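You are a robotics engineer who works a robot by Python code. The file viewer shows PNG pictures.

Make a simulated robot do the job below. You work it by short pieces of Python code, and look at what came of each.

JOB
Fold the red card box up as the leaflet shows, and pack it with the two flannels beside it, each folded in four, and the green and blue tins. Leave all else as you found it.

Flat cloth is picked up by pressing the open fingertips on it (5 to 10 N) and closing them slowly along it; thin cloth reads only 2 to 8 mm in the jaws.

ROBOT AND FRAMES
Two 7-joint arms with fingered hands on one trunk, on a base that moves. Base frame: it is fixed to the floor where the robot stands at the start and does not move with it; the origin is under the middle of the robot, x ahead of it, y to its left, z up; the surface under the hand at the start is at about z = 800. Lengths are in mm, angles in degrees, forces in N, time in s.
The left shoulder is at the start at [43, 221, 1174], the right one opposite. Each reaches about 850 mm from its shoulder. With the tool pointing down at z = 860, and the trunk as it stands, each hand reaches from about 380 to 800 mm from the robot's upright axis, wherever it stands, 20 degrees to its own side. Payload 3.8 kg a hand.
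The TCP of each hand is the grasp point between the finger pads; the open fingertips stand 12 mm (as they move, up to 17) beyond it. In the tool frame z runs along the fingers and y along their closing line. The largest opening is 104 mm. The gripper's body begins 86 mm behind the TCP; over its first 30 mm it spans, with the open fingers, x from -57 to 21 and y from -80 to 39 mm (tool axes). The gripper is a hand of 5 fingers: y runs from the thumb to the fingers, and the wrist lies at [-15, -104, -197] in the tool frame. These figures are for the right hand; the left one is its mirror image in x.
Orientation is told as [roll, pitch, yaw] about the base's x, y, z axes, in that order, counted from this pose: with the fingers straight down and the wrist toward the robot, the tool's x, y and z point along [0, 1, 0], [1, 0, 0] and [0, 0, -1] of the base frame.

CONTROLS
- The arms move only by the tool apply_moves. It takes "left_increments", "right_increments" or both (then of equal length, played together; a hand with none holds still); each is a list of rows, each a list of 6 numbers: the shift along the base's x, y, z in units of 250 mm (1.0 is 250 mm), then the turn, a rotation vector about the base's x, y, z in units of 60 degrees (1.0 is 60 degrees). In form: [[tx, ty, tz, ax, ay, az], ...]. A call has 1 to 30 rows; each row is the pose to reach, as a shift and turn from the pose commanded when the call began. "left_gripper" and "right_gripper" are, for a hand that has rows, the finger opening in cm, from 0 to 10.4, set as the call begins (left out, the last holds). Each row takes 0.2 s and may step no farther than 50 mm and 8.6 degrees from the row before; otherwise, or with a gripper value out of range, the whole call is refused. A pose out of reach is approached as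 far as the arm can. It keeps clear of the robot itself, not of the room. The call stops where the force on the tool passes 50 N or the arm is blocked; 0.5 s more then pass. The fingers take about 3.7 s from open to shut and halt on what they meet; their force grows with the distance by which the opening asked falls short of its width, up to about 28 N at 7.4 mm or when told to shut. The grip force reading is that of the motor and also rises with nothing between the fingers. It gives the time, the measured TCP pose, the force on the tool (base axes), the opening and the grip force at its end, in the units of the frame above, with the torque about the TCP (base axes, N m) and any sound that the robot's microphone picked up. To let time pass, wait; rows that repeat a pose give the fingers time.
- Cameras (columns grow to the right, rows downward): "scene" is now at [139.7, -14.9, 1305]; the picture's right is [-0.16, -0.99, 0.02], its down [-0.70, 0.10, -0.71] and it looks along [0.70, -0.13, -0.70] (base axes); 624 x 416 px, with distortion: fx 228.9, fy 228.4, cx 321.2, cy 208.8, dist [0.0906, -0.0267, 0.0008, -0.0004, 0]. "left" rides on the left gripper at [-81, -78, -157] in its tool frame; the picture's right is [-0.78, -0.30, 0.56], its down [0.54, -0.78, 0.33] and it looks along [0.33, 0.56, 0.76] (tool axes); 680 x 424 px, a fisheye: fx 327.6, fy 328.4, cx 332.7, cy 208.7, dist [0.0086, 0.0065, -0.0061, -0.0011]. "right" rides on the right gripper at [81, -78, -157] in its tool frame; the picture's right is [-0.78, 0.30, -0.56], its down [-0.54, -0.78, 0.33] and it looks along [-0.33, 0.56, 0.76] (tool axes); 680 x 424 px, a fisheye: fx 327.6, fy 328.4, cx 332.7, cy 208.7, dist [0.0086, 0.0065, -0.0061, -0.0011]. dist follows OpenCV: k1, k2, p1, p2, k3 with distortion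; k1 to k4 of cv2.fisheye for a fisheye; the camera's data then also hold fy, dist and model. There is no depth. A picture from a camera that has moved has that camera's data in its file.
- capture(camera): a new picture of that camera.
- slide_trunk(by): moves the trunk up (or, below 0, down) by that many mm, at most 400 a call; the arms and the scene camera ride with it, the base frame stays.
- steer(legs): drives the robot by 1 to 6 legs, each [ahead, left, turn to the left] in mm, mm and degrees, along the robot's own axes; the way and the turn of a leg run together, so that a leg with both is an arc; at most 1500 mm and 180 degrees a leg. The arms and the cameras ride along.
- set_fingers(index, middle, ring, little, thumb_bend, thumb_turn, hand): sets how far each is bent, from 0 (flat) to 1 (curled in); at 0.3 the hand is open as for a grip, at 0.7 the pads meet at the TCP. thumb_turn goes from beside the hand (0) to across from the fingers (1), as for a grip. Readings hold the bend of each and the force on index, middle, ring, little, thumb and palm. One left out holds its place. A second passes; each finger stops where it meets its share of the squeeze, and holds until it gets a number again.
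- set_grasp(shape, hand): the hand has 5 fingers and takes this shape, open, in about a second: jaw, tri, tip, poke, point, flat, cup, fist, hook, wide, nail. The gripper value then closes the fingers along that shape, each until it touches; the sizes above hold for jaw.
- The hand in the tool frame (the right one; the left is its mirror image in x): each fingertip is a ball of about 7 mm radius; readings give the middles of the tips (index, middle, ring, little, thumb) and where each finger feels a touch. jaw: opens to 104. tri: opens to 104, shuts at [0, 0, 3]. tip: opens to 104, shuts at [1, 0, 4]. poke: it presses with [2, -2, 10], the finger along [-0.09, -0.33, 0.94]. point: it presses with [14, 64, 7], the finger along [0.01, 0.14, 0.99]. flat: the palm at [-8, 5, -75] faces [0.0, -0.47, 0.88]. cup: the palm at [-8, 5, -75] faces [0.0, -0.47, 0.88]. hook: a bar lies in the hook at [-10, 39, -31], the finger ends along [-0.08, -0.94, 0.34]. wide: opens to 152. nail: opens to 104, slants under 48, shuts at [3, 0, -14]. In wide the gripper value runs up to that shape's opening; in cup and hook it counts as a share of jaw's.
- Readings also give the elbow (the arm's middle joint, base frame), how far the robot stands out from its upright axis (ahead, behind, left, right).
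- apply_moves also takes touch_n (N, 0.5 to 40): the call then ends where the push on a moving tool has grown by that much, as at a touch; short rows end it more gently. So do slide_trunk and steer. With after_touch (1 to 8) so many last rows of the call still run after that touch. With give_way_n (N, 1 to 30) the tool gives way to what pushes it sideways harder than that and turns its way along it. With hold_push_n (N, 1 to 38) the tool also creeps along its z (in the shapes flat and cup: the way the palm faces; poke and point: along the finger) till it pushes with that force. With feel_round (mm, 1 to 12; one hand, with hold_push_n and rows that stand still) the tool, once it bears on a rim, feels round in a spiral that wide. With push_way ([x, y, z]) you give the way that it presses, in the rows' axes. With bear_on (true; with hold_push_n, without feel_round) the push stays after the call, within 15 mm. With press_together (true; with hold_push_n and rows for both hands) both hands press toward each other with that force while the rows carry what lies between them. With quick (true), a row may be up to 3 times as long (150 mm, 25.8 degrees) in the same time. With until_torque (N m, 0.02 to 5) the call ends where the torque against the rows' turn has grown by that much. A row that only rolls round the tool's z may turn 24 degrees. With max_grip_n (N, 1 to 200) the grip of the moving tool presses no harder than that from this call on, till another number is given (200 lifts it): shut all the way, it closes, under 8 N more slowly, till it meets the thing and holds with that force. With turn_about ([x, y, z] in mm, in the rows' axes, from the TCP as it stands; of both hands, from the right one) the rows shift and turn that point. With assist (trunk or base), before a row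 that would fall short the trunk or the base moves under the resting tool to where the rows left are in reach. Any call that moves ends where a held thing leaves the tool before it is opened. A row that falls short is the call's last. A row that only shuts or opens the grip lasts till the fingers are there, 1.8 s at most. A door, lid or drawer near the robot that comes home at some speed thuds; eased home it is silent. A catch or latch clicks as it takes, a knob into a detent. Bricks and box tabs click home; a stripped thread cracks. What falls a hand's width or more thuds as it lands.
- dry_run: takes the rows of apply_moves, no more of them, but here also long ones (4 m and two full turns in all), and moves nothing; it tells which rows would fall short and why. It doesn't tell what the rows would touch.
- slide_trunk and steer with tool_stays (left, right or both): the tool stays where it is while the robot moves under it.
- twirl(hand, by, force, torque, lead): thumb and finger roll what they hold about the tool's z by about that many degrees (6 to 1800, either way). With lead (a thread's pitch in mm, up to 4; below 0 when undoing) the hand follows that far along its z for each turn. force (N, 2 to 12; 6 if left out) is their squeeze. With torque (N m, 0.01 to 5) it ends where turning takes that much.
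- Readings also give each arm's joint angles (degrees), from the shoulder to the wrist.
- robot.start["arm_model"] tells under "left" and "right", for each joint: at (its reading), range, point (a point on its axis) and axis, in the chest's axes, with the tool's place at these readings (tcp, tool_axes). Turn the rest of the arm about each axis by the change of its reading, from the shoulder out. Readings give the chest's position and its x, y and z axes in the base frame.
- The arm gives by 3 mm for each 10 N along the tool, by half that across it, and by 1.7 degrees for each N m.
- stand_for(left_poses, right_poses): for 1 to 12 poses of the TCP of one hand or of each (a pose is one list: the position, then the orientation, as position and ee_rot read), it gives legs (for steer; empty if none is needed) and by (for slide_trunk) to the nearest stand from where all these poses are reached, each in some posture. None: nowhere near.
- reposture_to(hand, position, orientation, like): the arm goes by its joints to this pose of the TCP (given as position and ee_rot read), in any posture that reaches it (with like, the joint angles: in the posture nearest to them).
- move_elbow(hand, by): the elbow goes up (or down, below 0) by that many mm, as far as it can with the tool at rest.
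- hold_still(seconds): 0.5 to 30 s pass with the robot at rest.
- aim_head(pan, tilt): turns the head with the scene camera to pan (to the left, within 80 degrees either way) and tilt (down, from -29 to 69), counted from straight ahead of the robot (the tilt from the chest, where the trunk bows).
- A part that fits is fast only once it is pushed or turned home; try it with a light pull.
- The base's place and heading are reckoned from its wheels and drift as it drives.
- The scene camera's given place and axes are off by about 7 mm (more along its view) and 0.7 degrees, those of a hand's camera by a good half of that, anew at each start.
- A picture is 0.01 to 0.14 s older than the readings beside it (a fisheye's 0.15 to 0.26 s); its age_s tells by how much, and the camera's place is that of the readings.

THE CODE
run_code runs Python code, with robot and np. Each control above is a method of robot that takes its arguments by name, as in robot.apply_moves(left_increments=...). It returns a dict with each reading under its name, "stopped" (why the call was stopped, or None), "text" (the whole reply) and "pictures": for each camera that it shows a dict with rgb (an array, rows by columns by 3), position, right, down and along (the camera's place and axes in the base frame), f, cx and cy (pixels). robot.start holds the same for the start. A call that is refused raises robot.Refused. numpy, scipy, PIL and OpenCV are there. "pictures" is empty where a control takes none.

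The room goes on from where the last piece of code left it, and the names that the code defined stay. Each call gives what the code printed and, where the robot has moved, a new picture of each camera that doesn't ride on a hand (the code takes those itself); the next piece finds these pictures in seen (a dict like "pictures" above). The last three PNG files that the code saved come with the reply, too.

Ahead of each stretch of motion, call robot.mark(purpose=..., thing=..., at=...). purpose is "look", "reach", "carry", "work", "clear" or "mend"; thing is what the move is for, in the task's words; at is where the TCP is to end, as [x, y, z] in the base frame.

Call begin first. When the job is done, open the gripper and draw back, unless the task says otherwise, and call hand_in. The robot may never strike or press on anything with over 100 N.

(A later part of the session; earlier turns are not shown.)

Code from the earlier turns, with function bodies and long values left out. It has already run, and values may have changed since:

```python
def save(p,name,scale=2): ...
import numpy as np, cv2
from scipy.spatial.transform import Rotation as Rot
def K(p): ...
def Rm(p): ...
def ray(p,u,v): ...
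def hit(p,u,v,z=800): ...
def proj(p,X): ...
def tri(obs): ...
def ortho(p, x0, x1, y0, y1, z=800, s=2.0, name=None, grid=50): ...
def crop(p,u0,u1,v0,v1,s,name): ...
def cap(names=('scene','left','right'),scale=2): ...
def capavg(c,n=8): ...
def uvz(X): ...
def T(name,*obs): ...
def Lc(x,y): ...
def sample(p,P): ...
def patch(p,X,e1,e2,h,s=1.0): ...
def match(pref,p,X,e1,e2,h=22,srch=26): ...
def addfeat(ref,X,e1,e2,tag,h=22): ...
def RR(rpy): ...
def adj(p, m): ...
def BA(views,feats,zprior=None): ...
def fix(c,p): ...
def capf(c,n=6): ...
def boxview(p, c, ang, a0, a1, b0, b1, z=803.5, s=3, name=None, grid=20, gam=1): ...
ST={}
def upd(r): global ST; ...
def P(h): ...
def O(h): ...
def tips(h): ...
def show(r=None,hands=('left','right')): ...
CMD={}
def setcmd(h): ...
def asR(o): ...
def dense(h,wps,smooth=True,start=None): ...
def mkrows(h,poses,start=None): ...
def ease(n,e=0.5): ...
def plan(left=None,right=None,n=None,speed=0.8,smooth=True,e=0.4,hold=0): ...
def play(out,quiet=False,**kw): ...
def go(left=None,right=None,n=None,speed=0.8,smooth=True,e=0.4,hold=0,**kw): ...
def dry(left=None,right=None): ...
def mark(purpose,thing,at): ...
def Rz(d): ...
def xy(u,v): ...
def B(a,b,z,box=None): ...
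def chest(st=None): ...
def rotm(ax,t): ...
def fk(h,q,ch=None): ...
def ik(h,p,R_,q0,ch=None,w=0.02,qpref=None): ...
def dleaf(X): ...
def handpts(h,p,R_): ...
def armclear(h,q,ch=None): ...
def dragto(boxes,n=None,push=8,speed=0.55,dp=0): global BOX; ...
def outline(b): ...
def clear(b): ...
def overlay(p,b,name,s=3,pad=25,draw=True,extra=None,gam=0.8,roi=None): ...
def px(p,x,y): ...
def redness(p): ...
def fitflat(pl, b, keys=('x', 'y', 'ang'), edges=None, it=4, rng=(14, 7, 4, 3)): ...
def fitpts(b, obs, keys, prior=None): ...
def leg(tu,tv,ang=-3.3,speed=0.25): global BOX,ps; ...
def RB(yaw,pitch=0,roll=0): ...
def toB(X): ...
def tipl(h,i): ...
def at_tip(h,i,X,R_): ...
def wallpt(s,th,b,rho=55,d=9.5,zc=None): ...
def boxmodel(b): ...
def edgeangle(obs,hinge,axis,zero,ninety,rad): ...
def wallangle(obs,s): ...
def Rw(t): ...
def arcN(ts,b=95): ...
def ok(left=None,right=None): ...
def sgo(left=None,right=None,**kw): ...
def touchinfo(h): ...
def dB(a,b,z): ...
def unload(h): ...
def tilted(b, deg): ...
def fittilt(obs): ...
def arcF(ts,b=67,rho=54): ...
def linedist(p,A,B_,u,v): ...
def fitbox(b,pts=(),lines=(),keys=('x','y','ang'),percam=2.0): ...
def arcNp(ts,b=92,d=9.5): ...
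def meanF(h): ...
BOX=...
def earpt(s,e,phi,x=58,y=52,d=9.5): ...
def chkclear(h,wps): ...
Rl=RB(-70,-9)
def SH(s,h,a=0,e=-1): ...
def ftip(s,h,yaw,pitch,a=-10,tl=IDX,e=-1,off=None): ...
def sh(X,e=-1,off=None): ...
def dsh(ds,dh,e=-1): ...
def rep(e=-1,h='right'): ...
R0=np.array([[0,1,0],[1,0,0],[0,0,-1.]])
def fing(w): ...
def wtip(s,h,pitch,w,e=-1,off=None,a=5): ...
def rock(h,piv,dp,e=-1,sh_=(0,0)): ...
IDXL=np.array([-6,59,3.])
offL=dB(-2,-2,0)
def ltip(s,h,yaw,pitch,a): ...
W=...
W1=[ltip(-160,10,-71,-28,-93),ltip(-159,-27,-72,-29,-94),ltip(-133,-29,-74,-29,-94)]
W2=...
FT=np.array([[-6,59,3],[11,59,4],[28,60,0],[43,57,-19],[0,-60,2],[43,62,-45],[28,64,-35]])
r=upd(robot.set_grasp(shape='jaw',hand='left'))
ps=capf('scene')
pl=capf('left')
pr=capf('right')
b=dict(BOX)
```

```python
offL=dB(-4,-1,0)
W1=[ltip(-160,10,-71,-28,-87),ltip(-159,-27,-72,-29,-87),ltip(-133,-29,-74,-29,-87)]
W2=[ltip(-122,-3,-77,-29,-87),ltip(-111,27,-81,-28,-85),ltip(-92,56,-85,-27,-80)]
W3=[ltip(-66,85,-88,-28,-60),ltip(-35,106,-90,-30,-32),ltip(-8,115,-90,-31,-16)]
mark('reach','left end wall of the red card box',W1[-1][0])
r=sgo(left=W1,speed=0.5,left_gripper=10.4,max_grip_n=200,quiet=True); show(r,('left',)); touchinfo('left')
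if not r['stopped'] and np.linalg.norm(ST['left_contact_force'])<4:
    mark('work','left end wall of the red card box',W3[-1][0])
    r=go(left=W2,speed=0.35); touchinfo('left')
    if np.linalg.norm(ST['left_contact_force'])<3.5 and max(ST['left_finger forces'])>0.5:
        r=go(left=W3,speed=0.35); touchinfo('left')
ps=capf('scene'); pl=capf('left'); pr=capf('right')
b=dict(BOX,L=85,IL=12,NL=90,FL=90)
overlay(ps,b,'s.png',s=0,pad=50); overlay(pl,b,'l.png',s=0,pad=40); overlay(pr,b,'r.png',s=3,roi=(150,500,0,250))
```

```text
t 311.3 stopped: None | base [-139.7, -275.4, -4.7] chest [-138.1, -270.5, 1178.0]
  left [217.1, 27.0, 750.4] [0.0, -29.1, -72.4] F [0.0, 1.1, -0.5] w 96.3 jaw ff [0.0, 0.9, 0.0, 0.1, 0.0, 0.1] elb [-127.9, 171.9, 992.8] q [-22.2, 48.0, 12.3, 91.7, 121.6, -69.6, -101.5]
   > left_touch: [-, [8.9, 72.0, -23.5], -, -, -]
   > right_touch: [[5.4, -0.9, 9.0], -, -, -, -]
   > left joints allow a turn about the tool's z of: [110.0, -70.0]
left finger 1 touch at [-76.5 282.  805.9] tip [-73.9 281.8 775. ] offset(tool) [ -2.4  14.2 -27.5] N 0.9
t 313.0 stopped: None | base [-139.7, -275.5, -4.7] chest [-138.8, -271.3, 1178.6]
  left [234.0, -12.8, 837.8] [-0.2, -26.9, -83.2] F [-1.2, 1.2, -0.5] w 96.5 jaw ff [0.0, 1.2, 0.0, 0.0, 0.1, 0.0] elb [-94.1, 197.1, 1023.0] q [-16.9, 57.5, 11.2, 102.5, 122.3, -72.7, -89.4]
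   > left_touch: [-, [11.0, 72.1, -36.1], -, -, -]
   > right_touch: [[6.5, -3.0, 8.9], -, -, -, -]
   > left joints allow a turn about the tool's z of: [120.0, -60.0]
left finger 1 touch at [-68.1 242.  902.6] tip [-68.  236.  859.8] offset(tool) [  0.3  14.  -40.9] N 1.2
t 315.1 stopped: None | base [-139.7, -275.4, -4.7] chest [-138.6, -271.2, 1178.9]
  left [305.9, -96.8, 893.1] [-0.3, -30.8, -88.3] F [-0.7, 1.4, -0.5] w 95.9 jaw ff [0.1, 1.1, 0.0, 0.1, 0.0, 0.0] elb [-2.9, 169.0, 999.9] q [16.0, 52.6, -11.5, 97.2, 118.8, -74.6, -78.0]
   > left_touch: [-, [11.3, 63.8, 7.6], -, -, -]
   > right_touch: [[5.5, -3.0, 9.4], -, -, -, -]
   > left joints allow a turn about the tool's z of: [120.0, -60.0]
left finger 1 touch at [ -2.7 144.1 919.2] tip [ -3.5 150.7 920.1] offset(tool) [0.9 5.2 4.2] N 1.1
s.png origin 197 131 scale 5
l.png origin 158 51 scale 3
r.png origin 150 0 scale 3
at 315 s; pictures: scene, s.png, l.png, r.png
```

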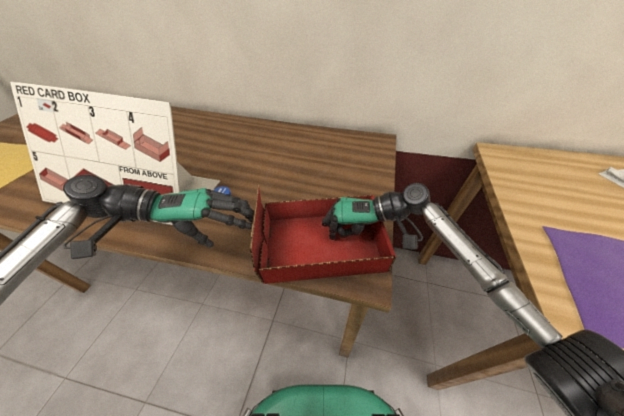

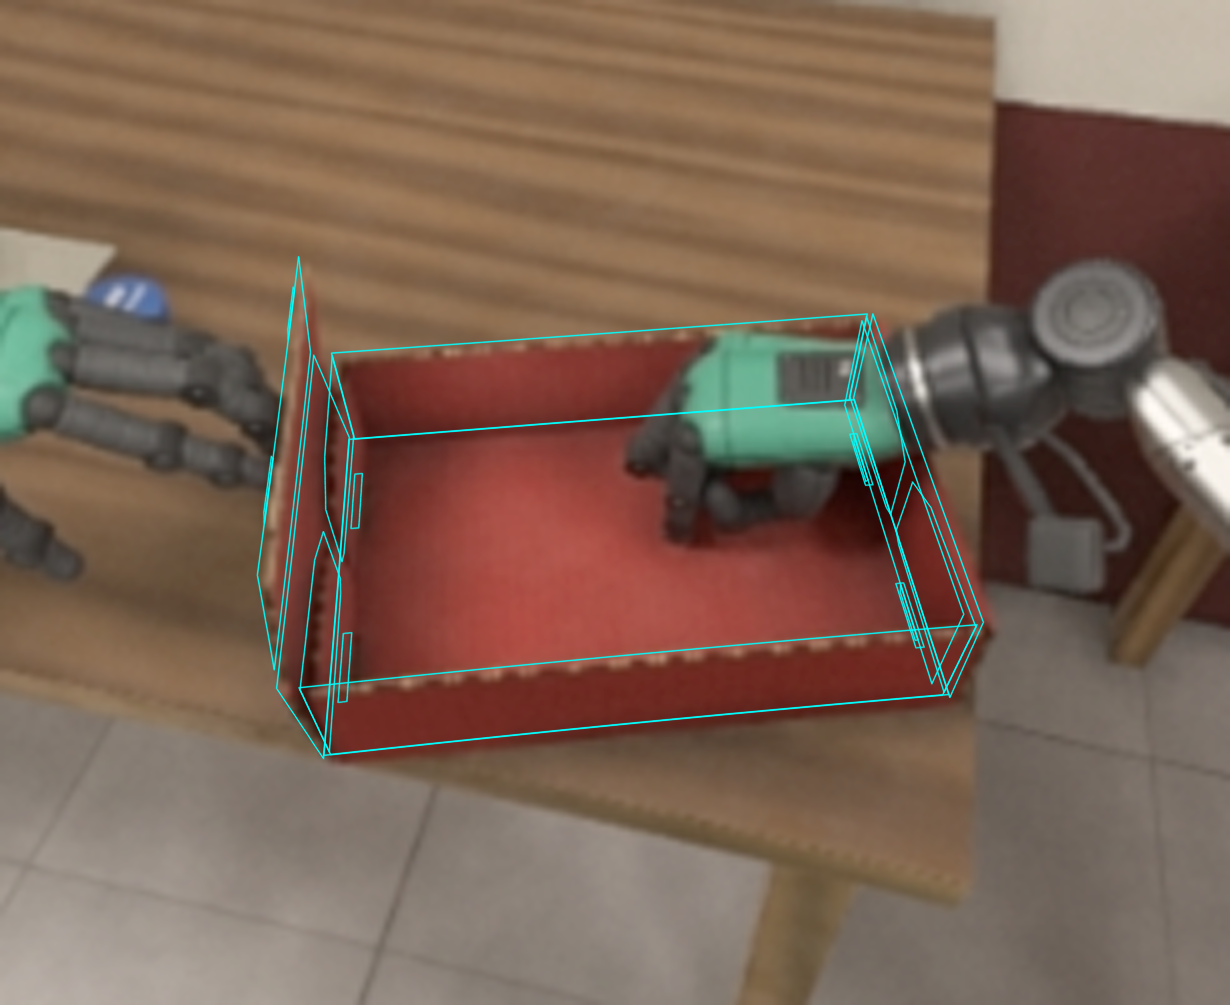

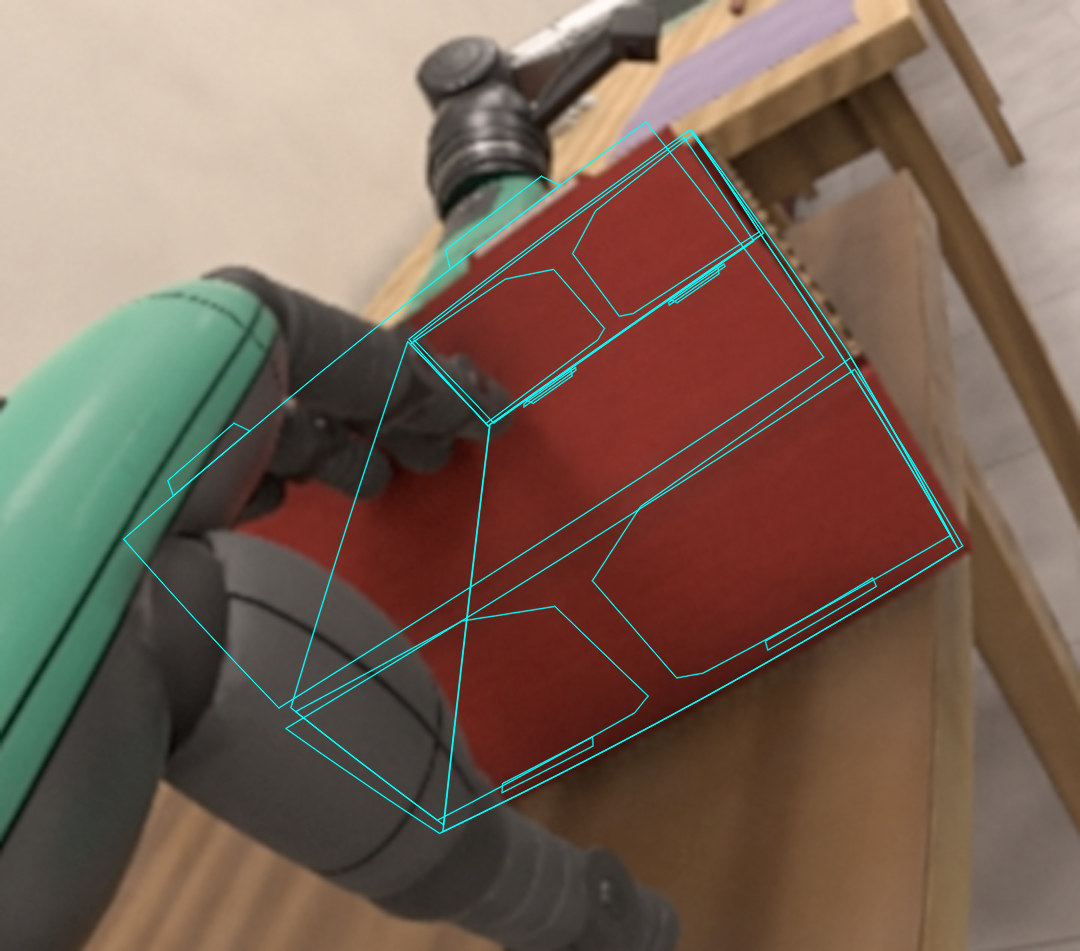

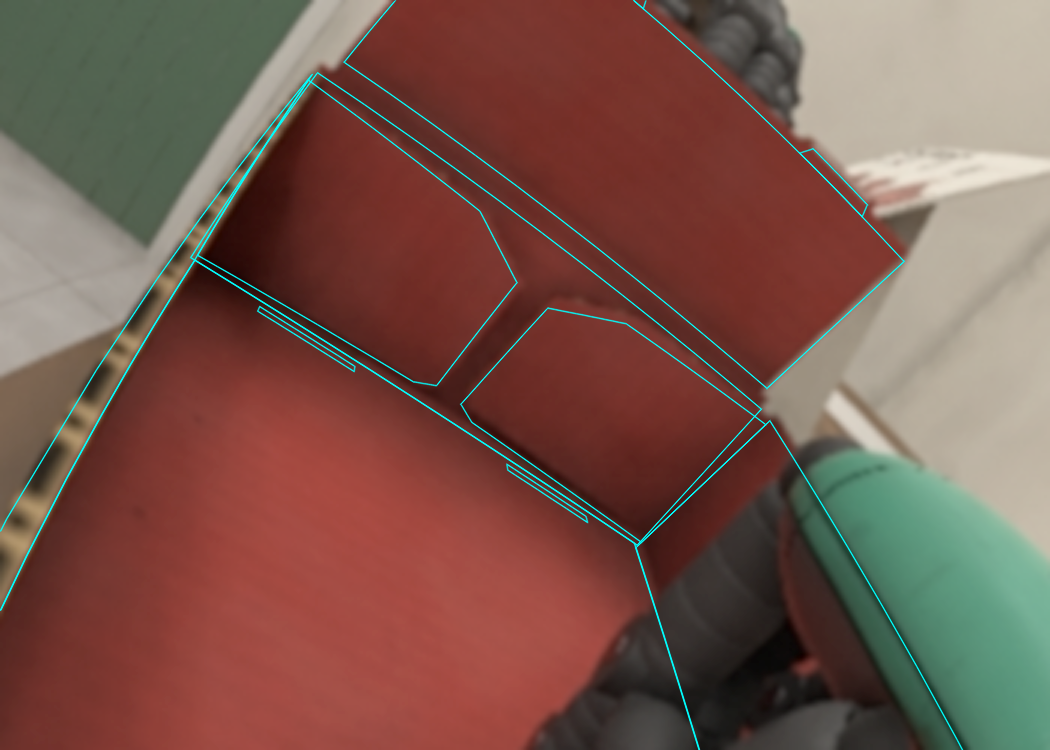

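```python
offL=dB(-3,-1,0)
def wl(s,h,pitch,w,a=5): return wtip(s,h,pitch,w,e=1,off=offL,a=a)
def repl(): show(hands=('left',)); touchinfo('left'); print('tips s,h,a',sh(tips('left'),1,offL).tolist())
W=[wl(14,119,-31,104,3),wl(32,112,-30,104),wl(47,96,-28,104),wl(53,72,-24,104)]
print(sh(W[0][0],1,offL),sh(CMD['left'][0],1,offL))
mark('work','left inner wall of the red card box',W[-1][0])
r=sgo(left=W,speed=0.25,quiet=True); repl()
ps=capf('scene'); pl=capf('left'); pr=capf('right')
b=dict(BOX,L=90,IL=98,NL=90,FL=90)
overlay(ps,b,'s.png',s=0,pad=30); overlay(pl,b,'l.png',s=0,pad=40); overlay(pr,b,'r.png',s=3,roi=(150,500,0,250),gam=0.6)
```

```text
[[-38.4  91.6  -8. ]] [[-60.1  87.2 -11. ]]
t 317.4 stopped: None | base [-139.7, -275.5, -4.7] chest [-138.6, -271.0, 1178.9]
  left [312.1, -154.4, 857.6] [-0.2, -24.2, -88.4] F [0.0, 0.9, 2.1] w 97.6 jaw ff [1.3, 0.9, 0.1, 0.0, 0.1, 0.0] elb [19.2, 144.9, 983.9] q [22.3, 47.2, -22.0, 98.9, 106.0, -69.0, -71.0]
   > left_touch: [[-5.1, 56.3, 8.5], [12.4, 58.2, 9.2], -, -, -]
   > right_touch: [[5.4, -3.2, 9.0], -, -, -, -]
   > left joints allow a turn about the tool's z of: [130.0, -150.0]
left finger 0 touch at [-14.6  90.2 872.9] tip [-15.2  90.2 879. ] offset(tool) [ 0.6 -2.5  5.5] N 1.3
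left finger 1 touch at [  2.9  88.2 873. ] tip [  2.1  88.1 880. ] offset(tool) [ 0.8 -2.9  6.3] N 0.9
tips s,h,a [[52.8, 73.5, -12.2], [54.9, 74.5, 5.1], [52.8, 76.2, 20.6], [42.6, 93.0, 36.3], [-55.9, 26.4, -6.8]]
s.png origin 224 163 scale 7
l.png origin 167 18 scale 2
r.png origin 150 0 scale 3
at 318 s; pictures: scene, s.png, l.png, r.png
```

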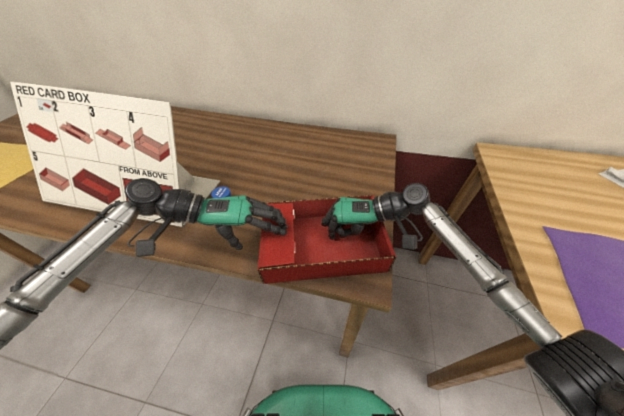

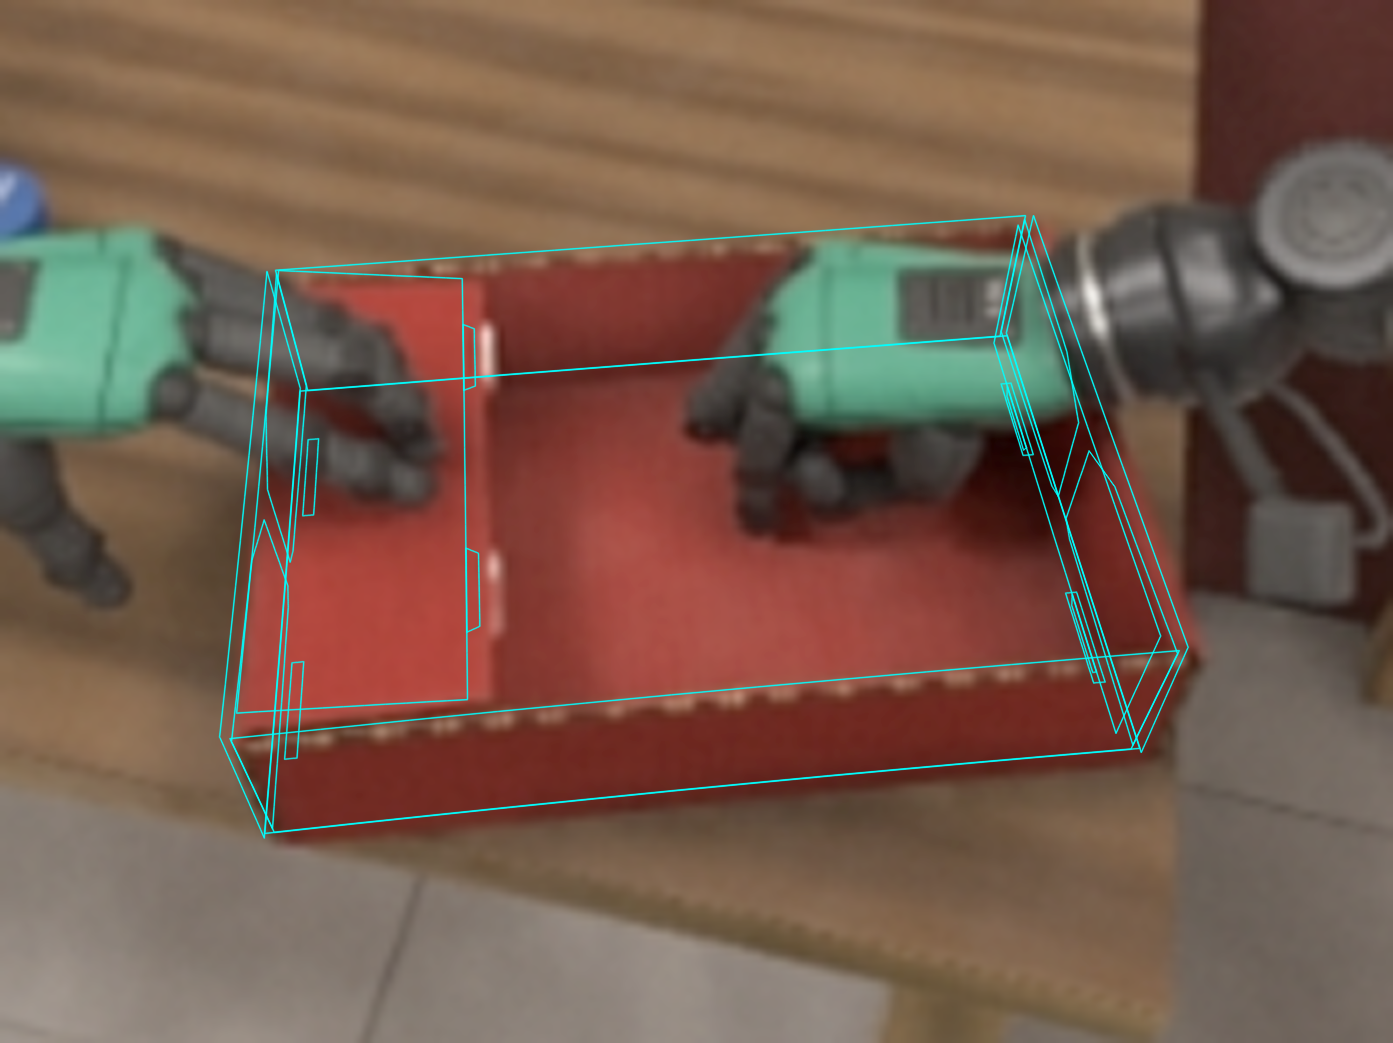

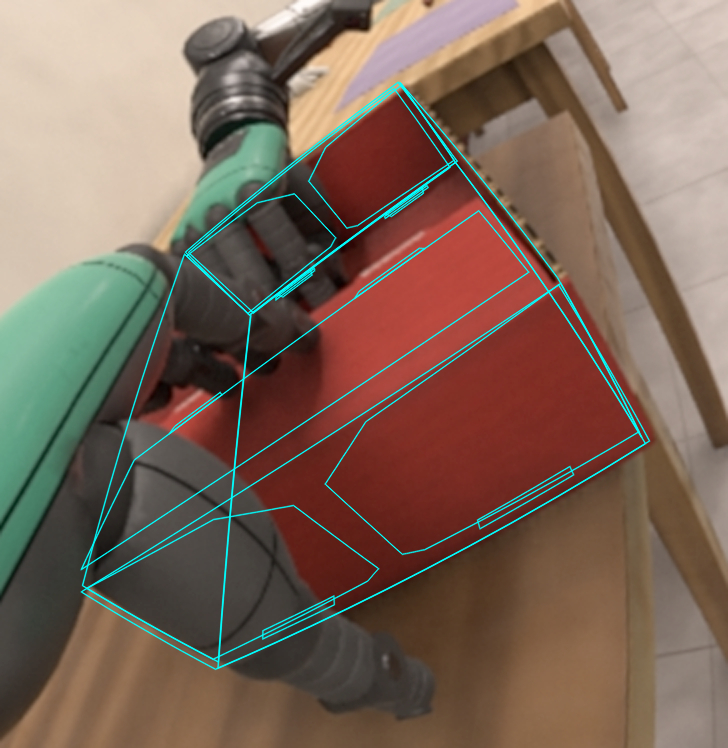

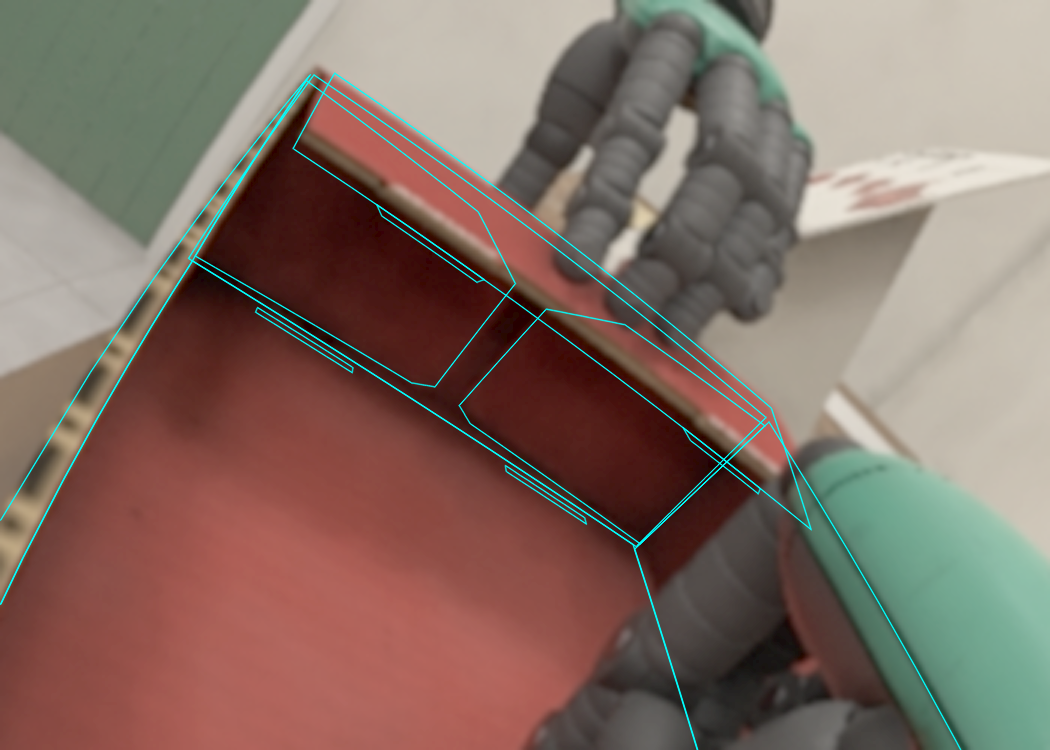

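```python
W=[wl(53,56,-16,82),wl(47,41,-8,60)]
mark('work','left inner wall of the red card box',W[-1][0])
r=sgo(left=W,n=8,left_gripper=6.0,quiet=True); repl()
if np.linalg.norm(ST['left_contact_force'])<8:
    W=[wl(36,27,-1,42),wl(26,19,3,26)]
    r=sgo(left=W,n=7,hold=7,left_gripper=0,quiet=True); repl(); print(ST['left_grasp_force'])
ps=capf('scene'); pl=capf('left'); pr=capf('right')
b=dict(BOX,L=90,IL=160,NL=90,FL=90)
overlay(ps,b,'s.png',s=0,pad=30); overlay(pl,b,'l.png',s=0,pad=40); overlay(pr,b,'r.png',s=4,roi=(190,440,0,220),gam=0.6,draw=False)
```

```text
t 319.9 stopped: None | base [-139.7, -275.5, -4.7] chest [-138.9, -271.0, 1178.4]
  left [312.5, -166.3, 851.7] [0.1, -8.4, -88.4] F [0.0, 0.6, 4.8] w 71.6 jaw ff [4.1, 0.1, 0.0, 0.1, 0.1, 0.0] elb [49.1, 143.0, 999.1] q [32.4, 48.1, -32.7, 103.8, 90.2, -70.6, -55.2]
   > left_touch: [[-6.3, 41.8, 7.8], -, -, -, -]
   > right_touch: [[7.5, -6.3, 8.2], -, -, -, -]
   > left joints allow a turn about the tool's z of: [140.0, -150.0]
left finger 0 touch at [-15.7  90.7 850.1] tip [-15.1  87.9 855.1] offset(tool) [-0.6 -3.5  4.6] N 4.1
tips s,h,a [[55.1, 49.6, -12.1], [57.2, 49.4, 3.6], [53.9, 53.2, 20.3], [52.6, 65.8, 35.6], [-25.7, 36.7, -7.5]]
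t 323.2 stopped: None | base [-139.7, -275.5, -4.7] chest [-138.5, -271.7, 1178.4]
  left [312.2, -164.6, 832.6] [0.0, 3.1, -88.4] F [0.4, -3.0, 0.0] w 35.8 jaw ff [2.4, 0.8, 0.0, 0.0, 0.0, 0.1] elb [68.1, 130.9, 1000.8] q [37.9, 45.9, -39.6, 104.0, 79.2, -75.4, -47.4]
   > left_mean force: [0.59, -2.46, 0.99]
   > left_touch: [[-5.2, 22.8, 5.9], [10.3, 22.6, 6.4], -, -, -]
   > right_mean force: [-2.72, -0.44, 15.59]
   > right_touch: [[6.5, -6.4, 8.0], -, -, -, -]
   > left joints allow a turn about the tool's z of: [150.0, -130.0]
left finger 0 touch at [-14.8 112.4 825.5] tip [-14.5 108.  827.2] offset(tool) [-0.3 -4.3  2. ] N 2.4
left finger 1 touch at [  0.7 112.6 825. ] tip [  0.7 106.3 827.2] offset(tool) [ 0.  -6.2  2.6] N 0.8
tips s,h,a [[35.0, 21.7, -11.5], [36.7, 21.7, 3.7], [41.3, 26.4, 19.8], [33.2, 38.3, 36.6], [-8.8, 25.7, -7.3]]
4.5
s.png origin 224 163 scale 7
l.png origin 126 0 scale 2
r.png origin 190 0 scale 4
at 324 s; pictures: scene, s.png, l.png, r.png
```

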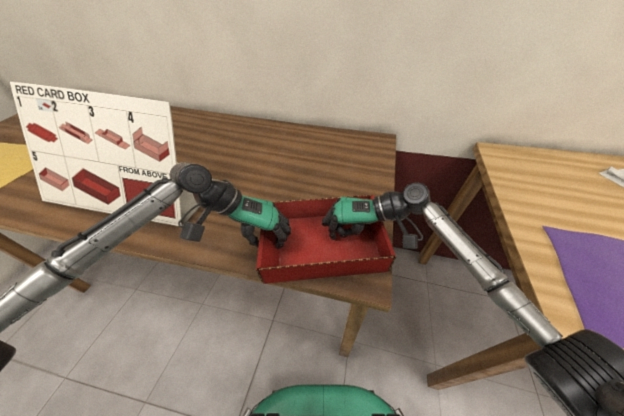

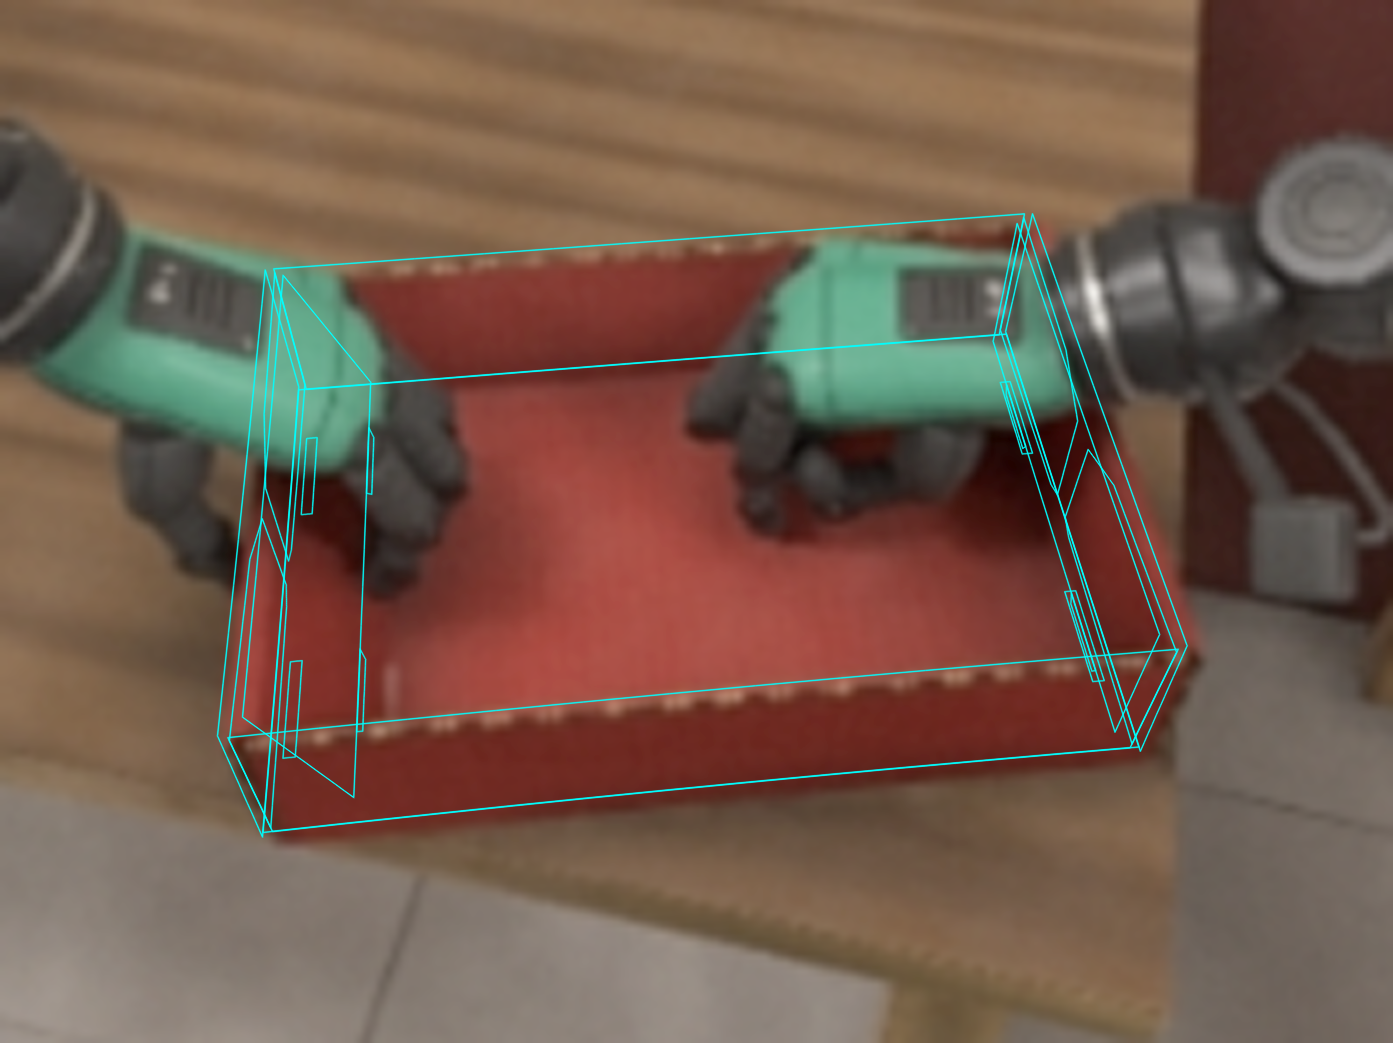

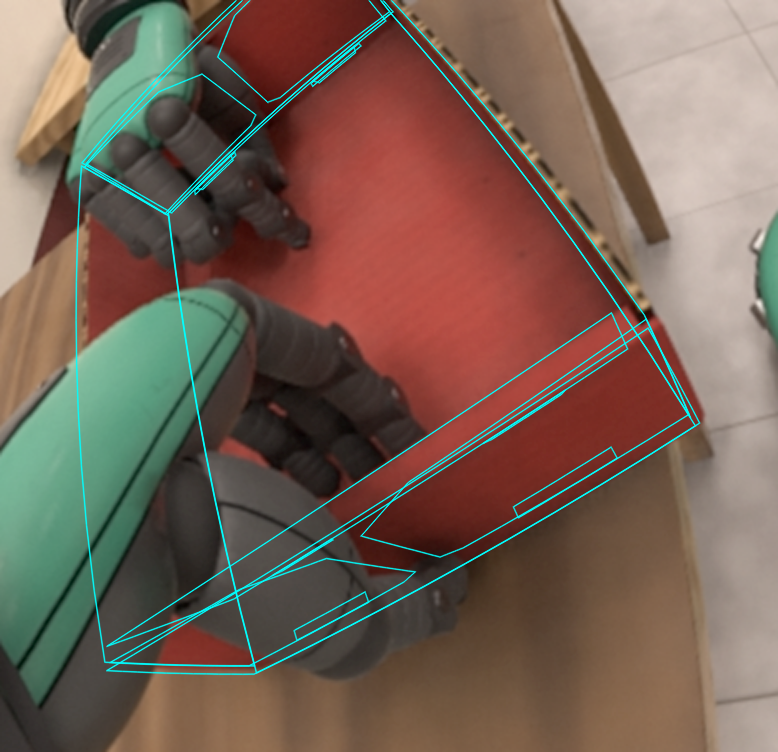

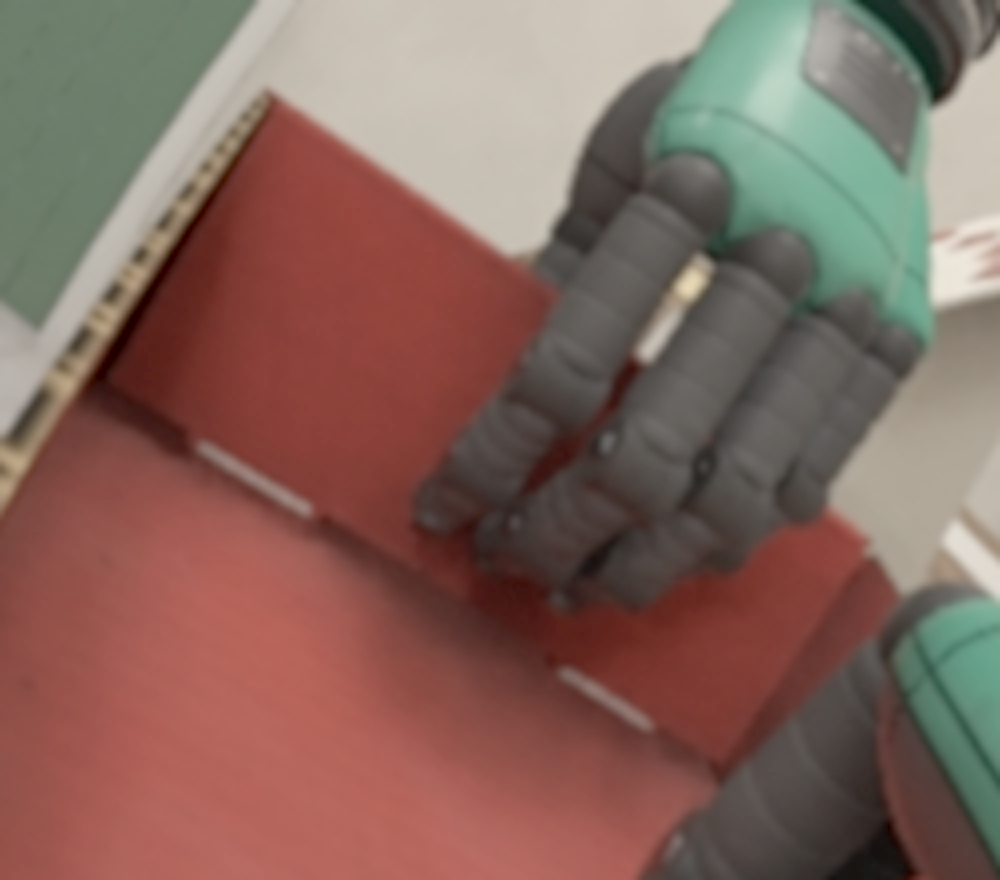

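```python
piv=SH(-2,25,-7,1)+offL
w_=rock('left',piv,14,e=1,sh_=(-3,1)); print(Rot.from_matrix(w_[1]@R0.T).as_euler('xyz',degrees=True), sh(w_[0],1,offL))
mark('work','left inner wall of the red card box',w_[0])
pc,Rc=CMD['left']
pl_=plan(left=[w_],n=12,hold=5); pl_['left']=[(pc,Rc)]*4+pl_['left']
r=play(pl_,quiet=True,left_gripper=0); repl(); print(ST['left_grasp_force'])
pl=capf('left'); pr=capf('right')
overlay(pl,b,'l.png',s=0,pad=40,draw=False); overlay(pr,b,'r.png',s=4,roi=(190,440,0,220),gam=0.6,draw=False)
```

```text
[  0.   -11.   -88.38] [[ 2.6 30.5 -6. ]]
t 328.3 stopped: None | base [-139.7, -275.4, -4.7] chest [-137.5, -270.7, 1178.6]
  left [312.9, -157.6, 833.7] [-0.5, -10.8, -88.4] F [-0.2, 4.9, -4.3] w 12.2 jaw ff [10.3, 3.0, 1.2, 2.3, 21.3, 0.1] elb [40.0, 143.9, 993.9] q [29.4, 48.2, -31.4, 101.2, 93.1, -69.1, -60.4]
   > left_mean force: [0.04, 4.44, -4.27]
   > left_touch: [[-5.0, 8.5, 2.3], [10.2, 9.8, 1.7], [27.5, 8.7, -2.5], [42.5, 12.4, -13.4], [-1.2, -0.9, 2.2]]
   > right_mean force: [-0.9, -1.58, 14.78]
   > right_touch: [[5.7, -5.5, 7.8], -, -, -, -]
   > left joints allow a turn about the tool's z of: [140.0, -140.0]
left finger 0 touch at [-13.7 133.1 833.1] tip [-14.8 127.7 833. ] offset(tool) [ 1.  -5.3 -1.1] N 10.3
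left finger 1 touch at [  1.5 131.9 833.8] tip [  2.3 127.2 832.8] offset(tool) [-0.9 -4.4 -1.8] N 3.0
left finger 2 touch at [ 18.8 133.7 837.6] tip [ 18.  126.9 837.8] offset(tool) [ 0.8 -6.7 -1. ] N 1.2
left finger 3 touch at [ 33.9 132.1 848.8] tip [ 33.2 129.6 849.3] offset(tool) [ 0.7 -2.5  0. ] N 2.3
left finger 4 touch at [ -9.9 142.3 831.4] tip [ -9.5 146.6 831.3] offset(tool) [-0.4  4.2  0.7] N 21.3
tips s,h,a [[15.3, 27.5, -11.8], [15.8, 27.3, 5.3], [16.1, 32.3, 21.0], [13.4, 43.8, 36.2], [-3.6, 25.8, -6.5]]
27.6
l.png origin 136 0 scale 2
r.png origin 190 0 scale 4
at 328 s; pictures: scene, l.png, r.png
```

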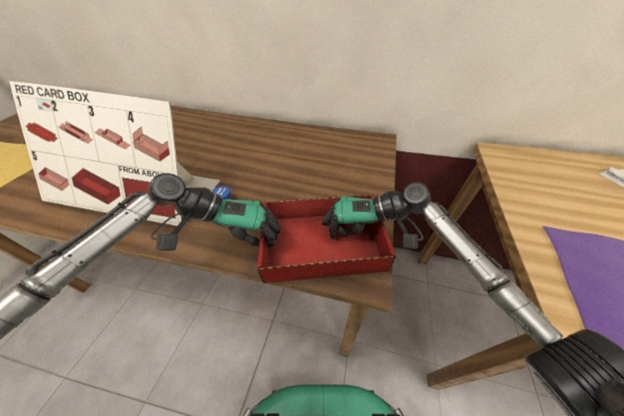

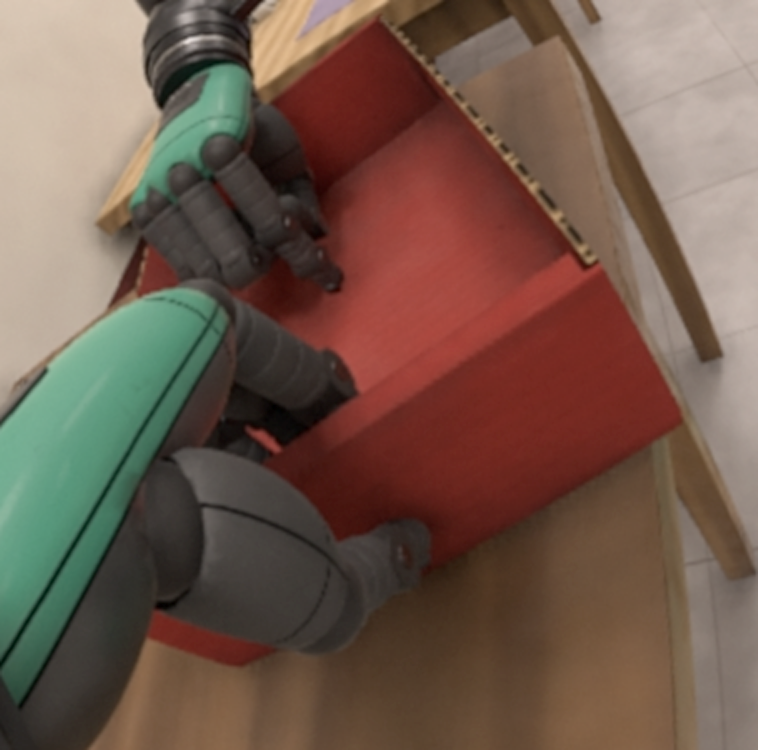

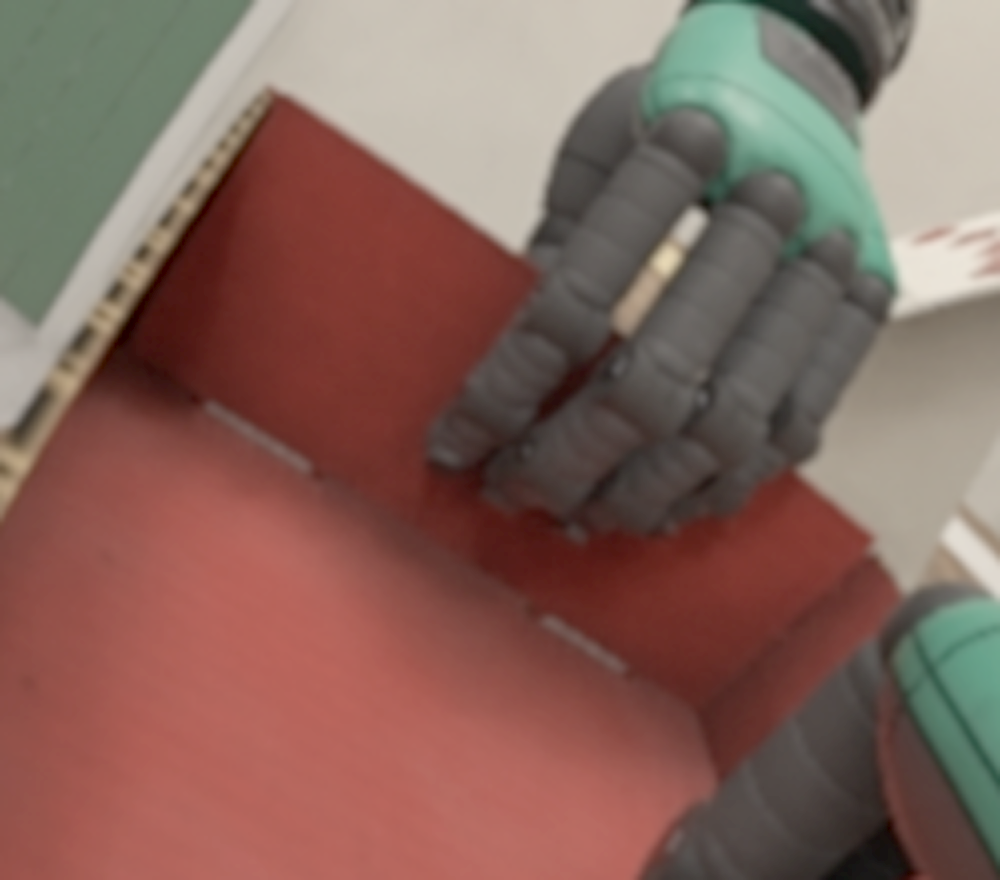

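```python
piv=SH(3,26,-7,1)+offL
w_=rock('left',piv,-21,e=1,sh_=(-1.5,-18))
mark('work','tabs of the left inner wall',w_[0])
r=sgo(left=[w_],n=9,hold=2,quiet=True); repl()
pl=capf('left'); pr=capf('right')
overlay(pl,b,'l.png',s=0,pad=40,draw=False); overlay(pr,b,'r.png',s=4,roi=(190,440,0,220),gam=0.6,draw=False)
```

```text
t 331.0 stopped: None | base [-139.7, -275.5, -4.7] chest [-140.5, -271.2, 1178.6]
  left [313.3, -160.2, 830.8] [0.3, 9.3, -88.5] F [-3.3, 5.6, 24.3] w 13.1 jaw ff [15.6, 3.9, 2.1, 0.0, 27.0, 0.0] elb [80.1, 123.0, 1003.0] q [41.1, 44.3, -42.7, 103.7, 74.0, -79.4, -44.0]
   > left_mean force: [-3.47, 6.03, 24.57]
   > left_touch: [[-5.6, 7.1, 3.1], [10.7, 7.7, 1.9], [26.2, 6.9, -0.7], -, [-1.2, -2.8, -0.1]]
   > right_mean force: [2.83, -1.16, 14.34]
   > right_touch: [[5.5, -5.2, 7.8], -, -, -, -]
   > left joints allow a turn about the tool's z of: [150.0, -160.0]
   > heard: click, click
left finger 0 touch at [-14.  132.7 826.6] tip [-13.8 128.3 827.5] offset(tool) [-0.2 -4.2  1.6] N 15.6
left finger 1 touch at [  2.3 131.9 827.7] tip [  2.3 127.7 828.1] offset(tool) [ 0.  -4.1  1. ] N 3.9
left finger 2 touch at [ 17.8 132.2 830.5] tip [ 18.8 127.5 829.9] offset(tool) [-1.  -4.8  0.2] N 2.1
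left finger 4 touch at [ -9.6 142.  831.3] tip [ -9.6 146.5 831.3] offset(tool) [ 0.   4.4 -0.8] N 27.0
tips s,h,a [[14.7, 22.0, -10.8], [15.3, 22.6, 5.3], [15.5, 24.4, 21.8], [18.1, 36.2, 36.2], [-3.5, 25.8, -6.6]]
l.png origin 104 0 scale 2
r.png origin 190 0 scale 4
at 331 s; pictures: scene, l.png, r.png
```

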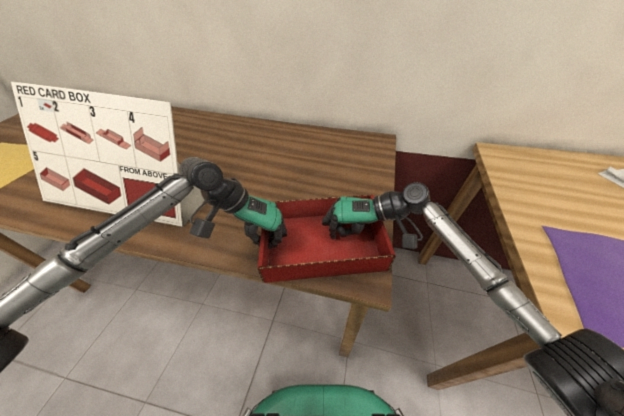

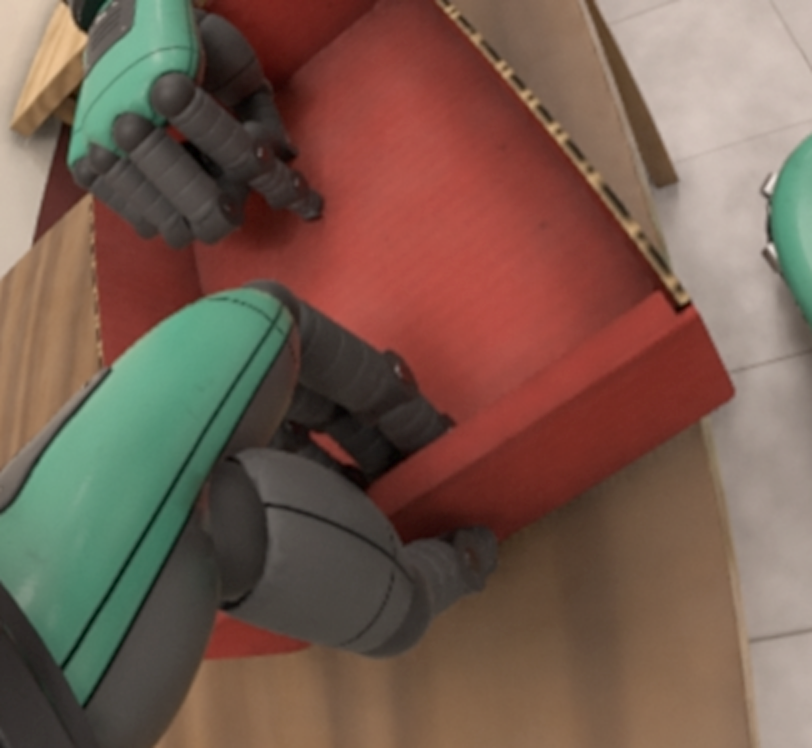

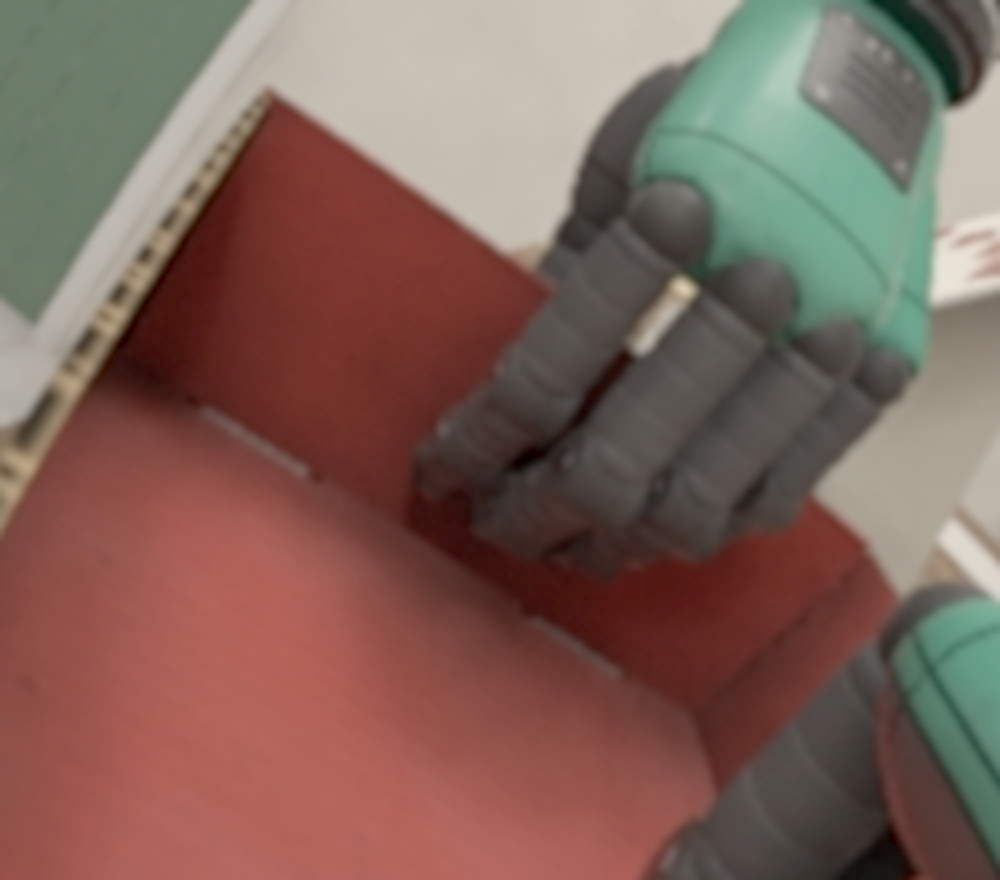

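```python
unload('left')
mark('clear','left end wall of the red card box',SH(20,100,-5,1)+offL)
r=go(left=[(P('left')+dsh(-1,0,1),O('left'))],n=2,hold=2,left_gripper=4.0,quiet=True)
pc,Rc=CMD['left']; Rql=RB(-90,0)
r=go(left=[(pc+dsh(0,45,1),RB(-90,4)),(SH(24,100,0,1)+offL,Rql)],speed=0.7,quiet=True)
r=upd(robot.set_grasp(shape='poke',hand='left')); setcmd('left')
mark('work','top of the left inner wall',SH(33,40,2,1)+offL)
r=sgo(left=[(SH(33,58,2,1)+offL,Rql)],speed=0.6,quiet=True); repl()
r=go(left=[(SH(33,39,2,1)+offL,Rql)],n=5,hold=1,quiet=True); repl()
pr=capf('right'); overlay(pr,b,'r.png',s=4,roi=(190,440,0,220),gam=0.6,draw=False)
```

```text
t 336.4 stopped: None | base [-139.7, -275.4, -4.7] chest [-138.2, -271.3, 1178.4]
  left [321.7, -189.2, 863.3] [0.1, 0.0, -88.2] F [0.2, 0.6, 0.1] w 0.0 poke ff [0.0, 0.0, 0.0, 0.1, 0.1, 0.1] elb [82.0, 117.9, 999.9] q [40.8, 42.6, -38.3, 103.7, 80.2, -77.2, -45.1]
   > right_touch: [[6.0, -6.8, 7.9], -, -, -, -]
   > left joints allow a turn about the tool's z of: [150.0, -120.0]
tips s,h,a [[33.2, 55.1, -0.1], [29.3, 104.8, 11.3], [24.6, 113.3, 27.5], [23.6, 119.5, 38.8], [29.8, 98.4, -3.4]]
t 338.1 stopped: None | base [-139.7, -275.5, -4.7] chest [-139.1, -272.2, 1178.5]
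  left [321.6, -191.9, 850.0] [0.4, 0.4, -88.1] F [-1.4, -4.8, 10.3] w 0.0 poke ff [0.0, 0.0, 0.1, 0.0, 10.8, 0.0] elb [79.9, 114.9, 996.1] q [40.0, 42.1, -39.2, 102.8, 78.8, -75.9, -45.9]
   > left_touch: [-, -, -, -, [-2.7, -27.6, -25.4]]
   > right_touch: [[6.8, -5.8, 7.3], -, -, -, -]
   > left joints allow a turn about the tool's z of: [150.0, -130.0]
left finger 4 touch at [ -4.  134.7 875.6] tip [ -7.4 108.5 891.8] offset(tool) [  3.4 -26.1  16.4] N 10.8
tips s,h,a [[35.9, 41.8, -0.3], [32.3, 91.6, 10.9], [27.7, 100.2, 27.0], [26.6, 106.4, 38.3], [34.5, 86.3, -4.4]]
r.png origin 190 0 scale 4
at 338 s; pictures: scene, r.png
```

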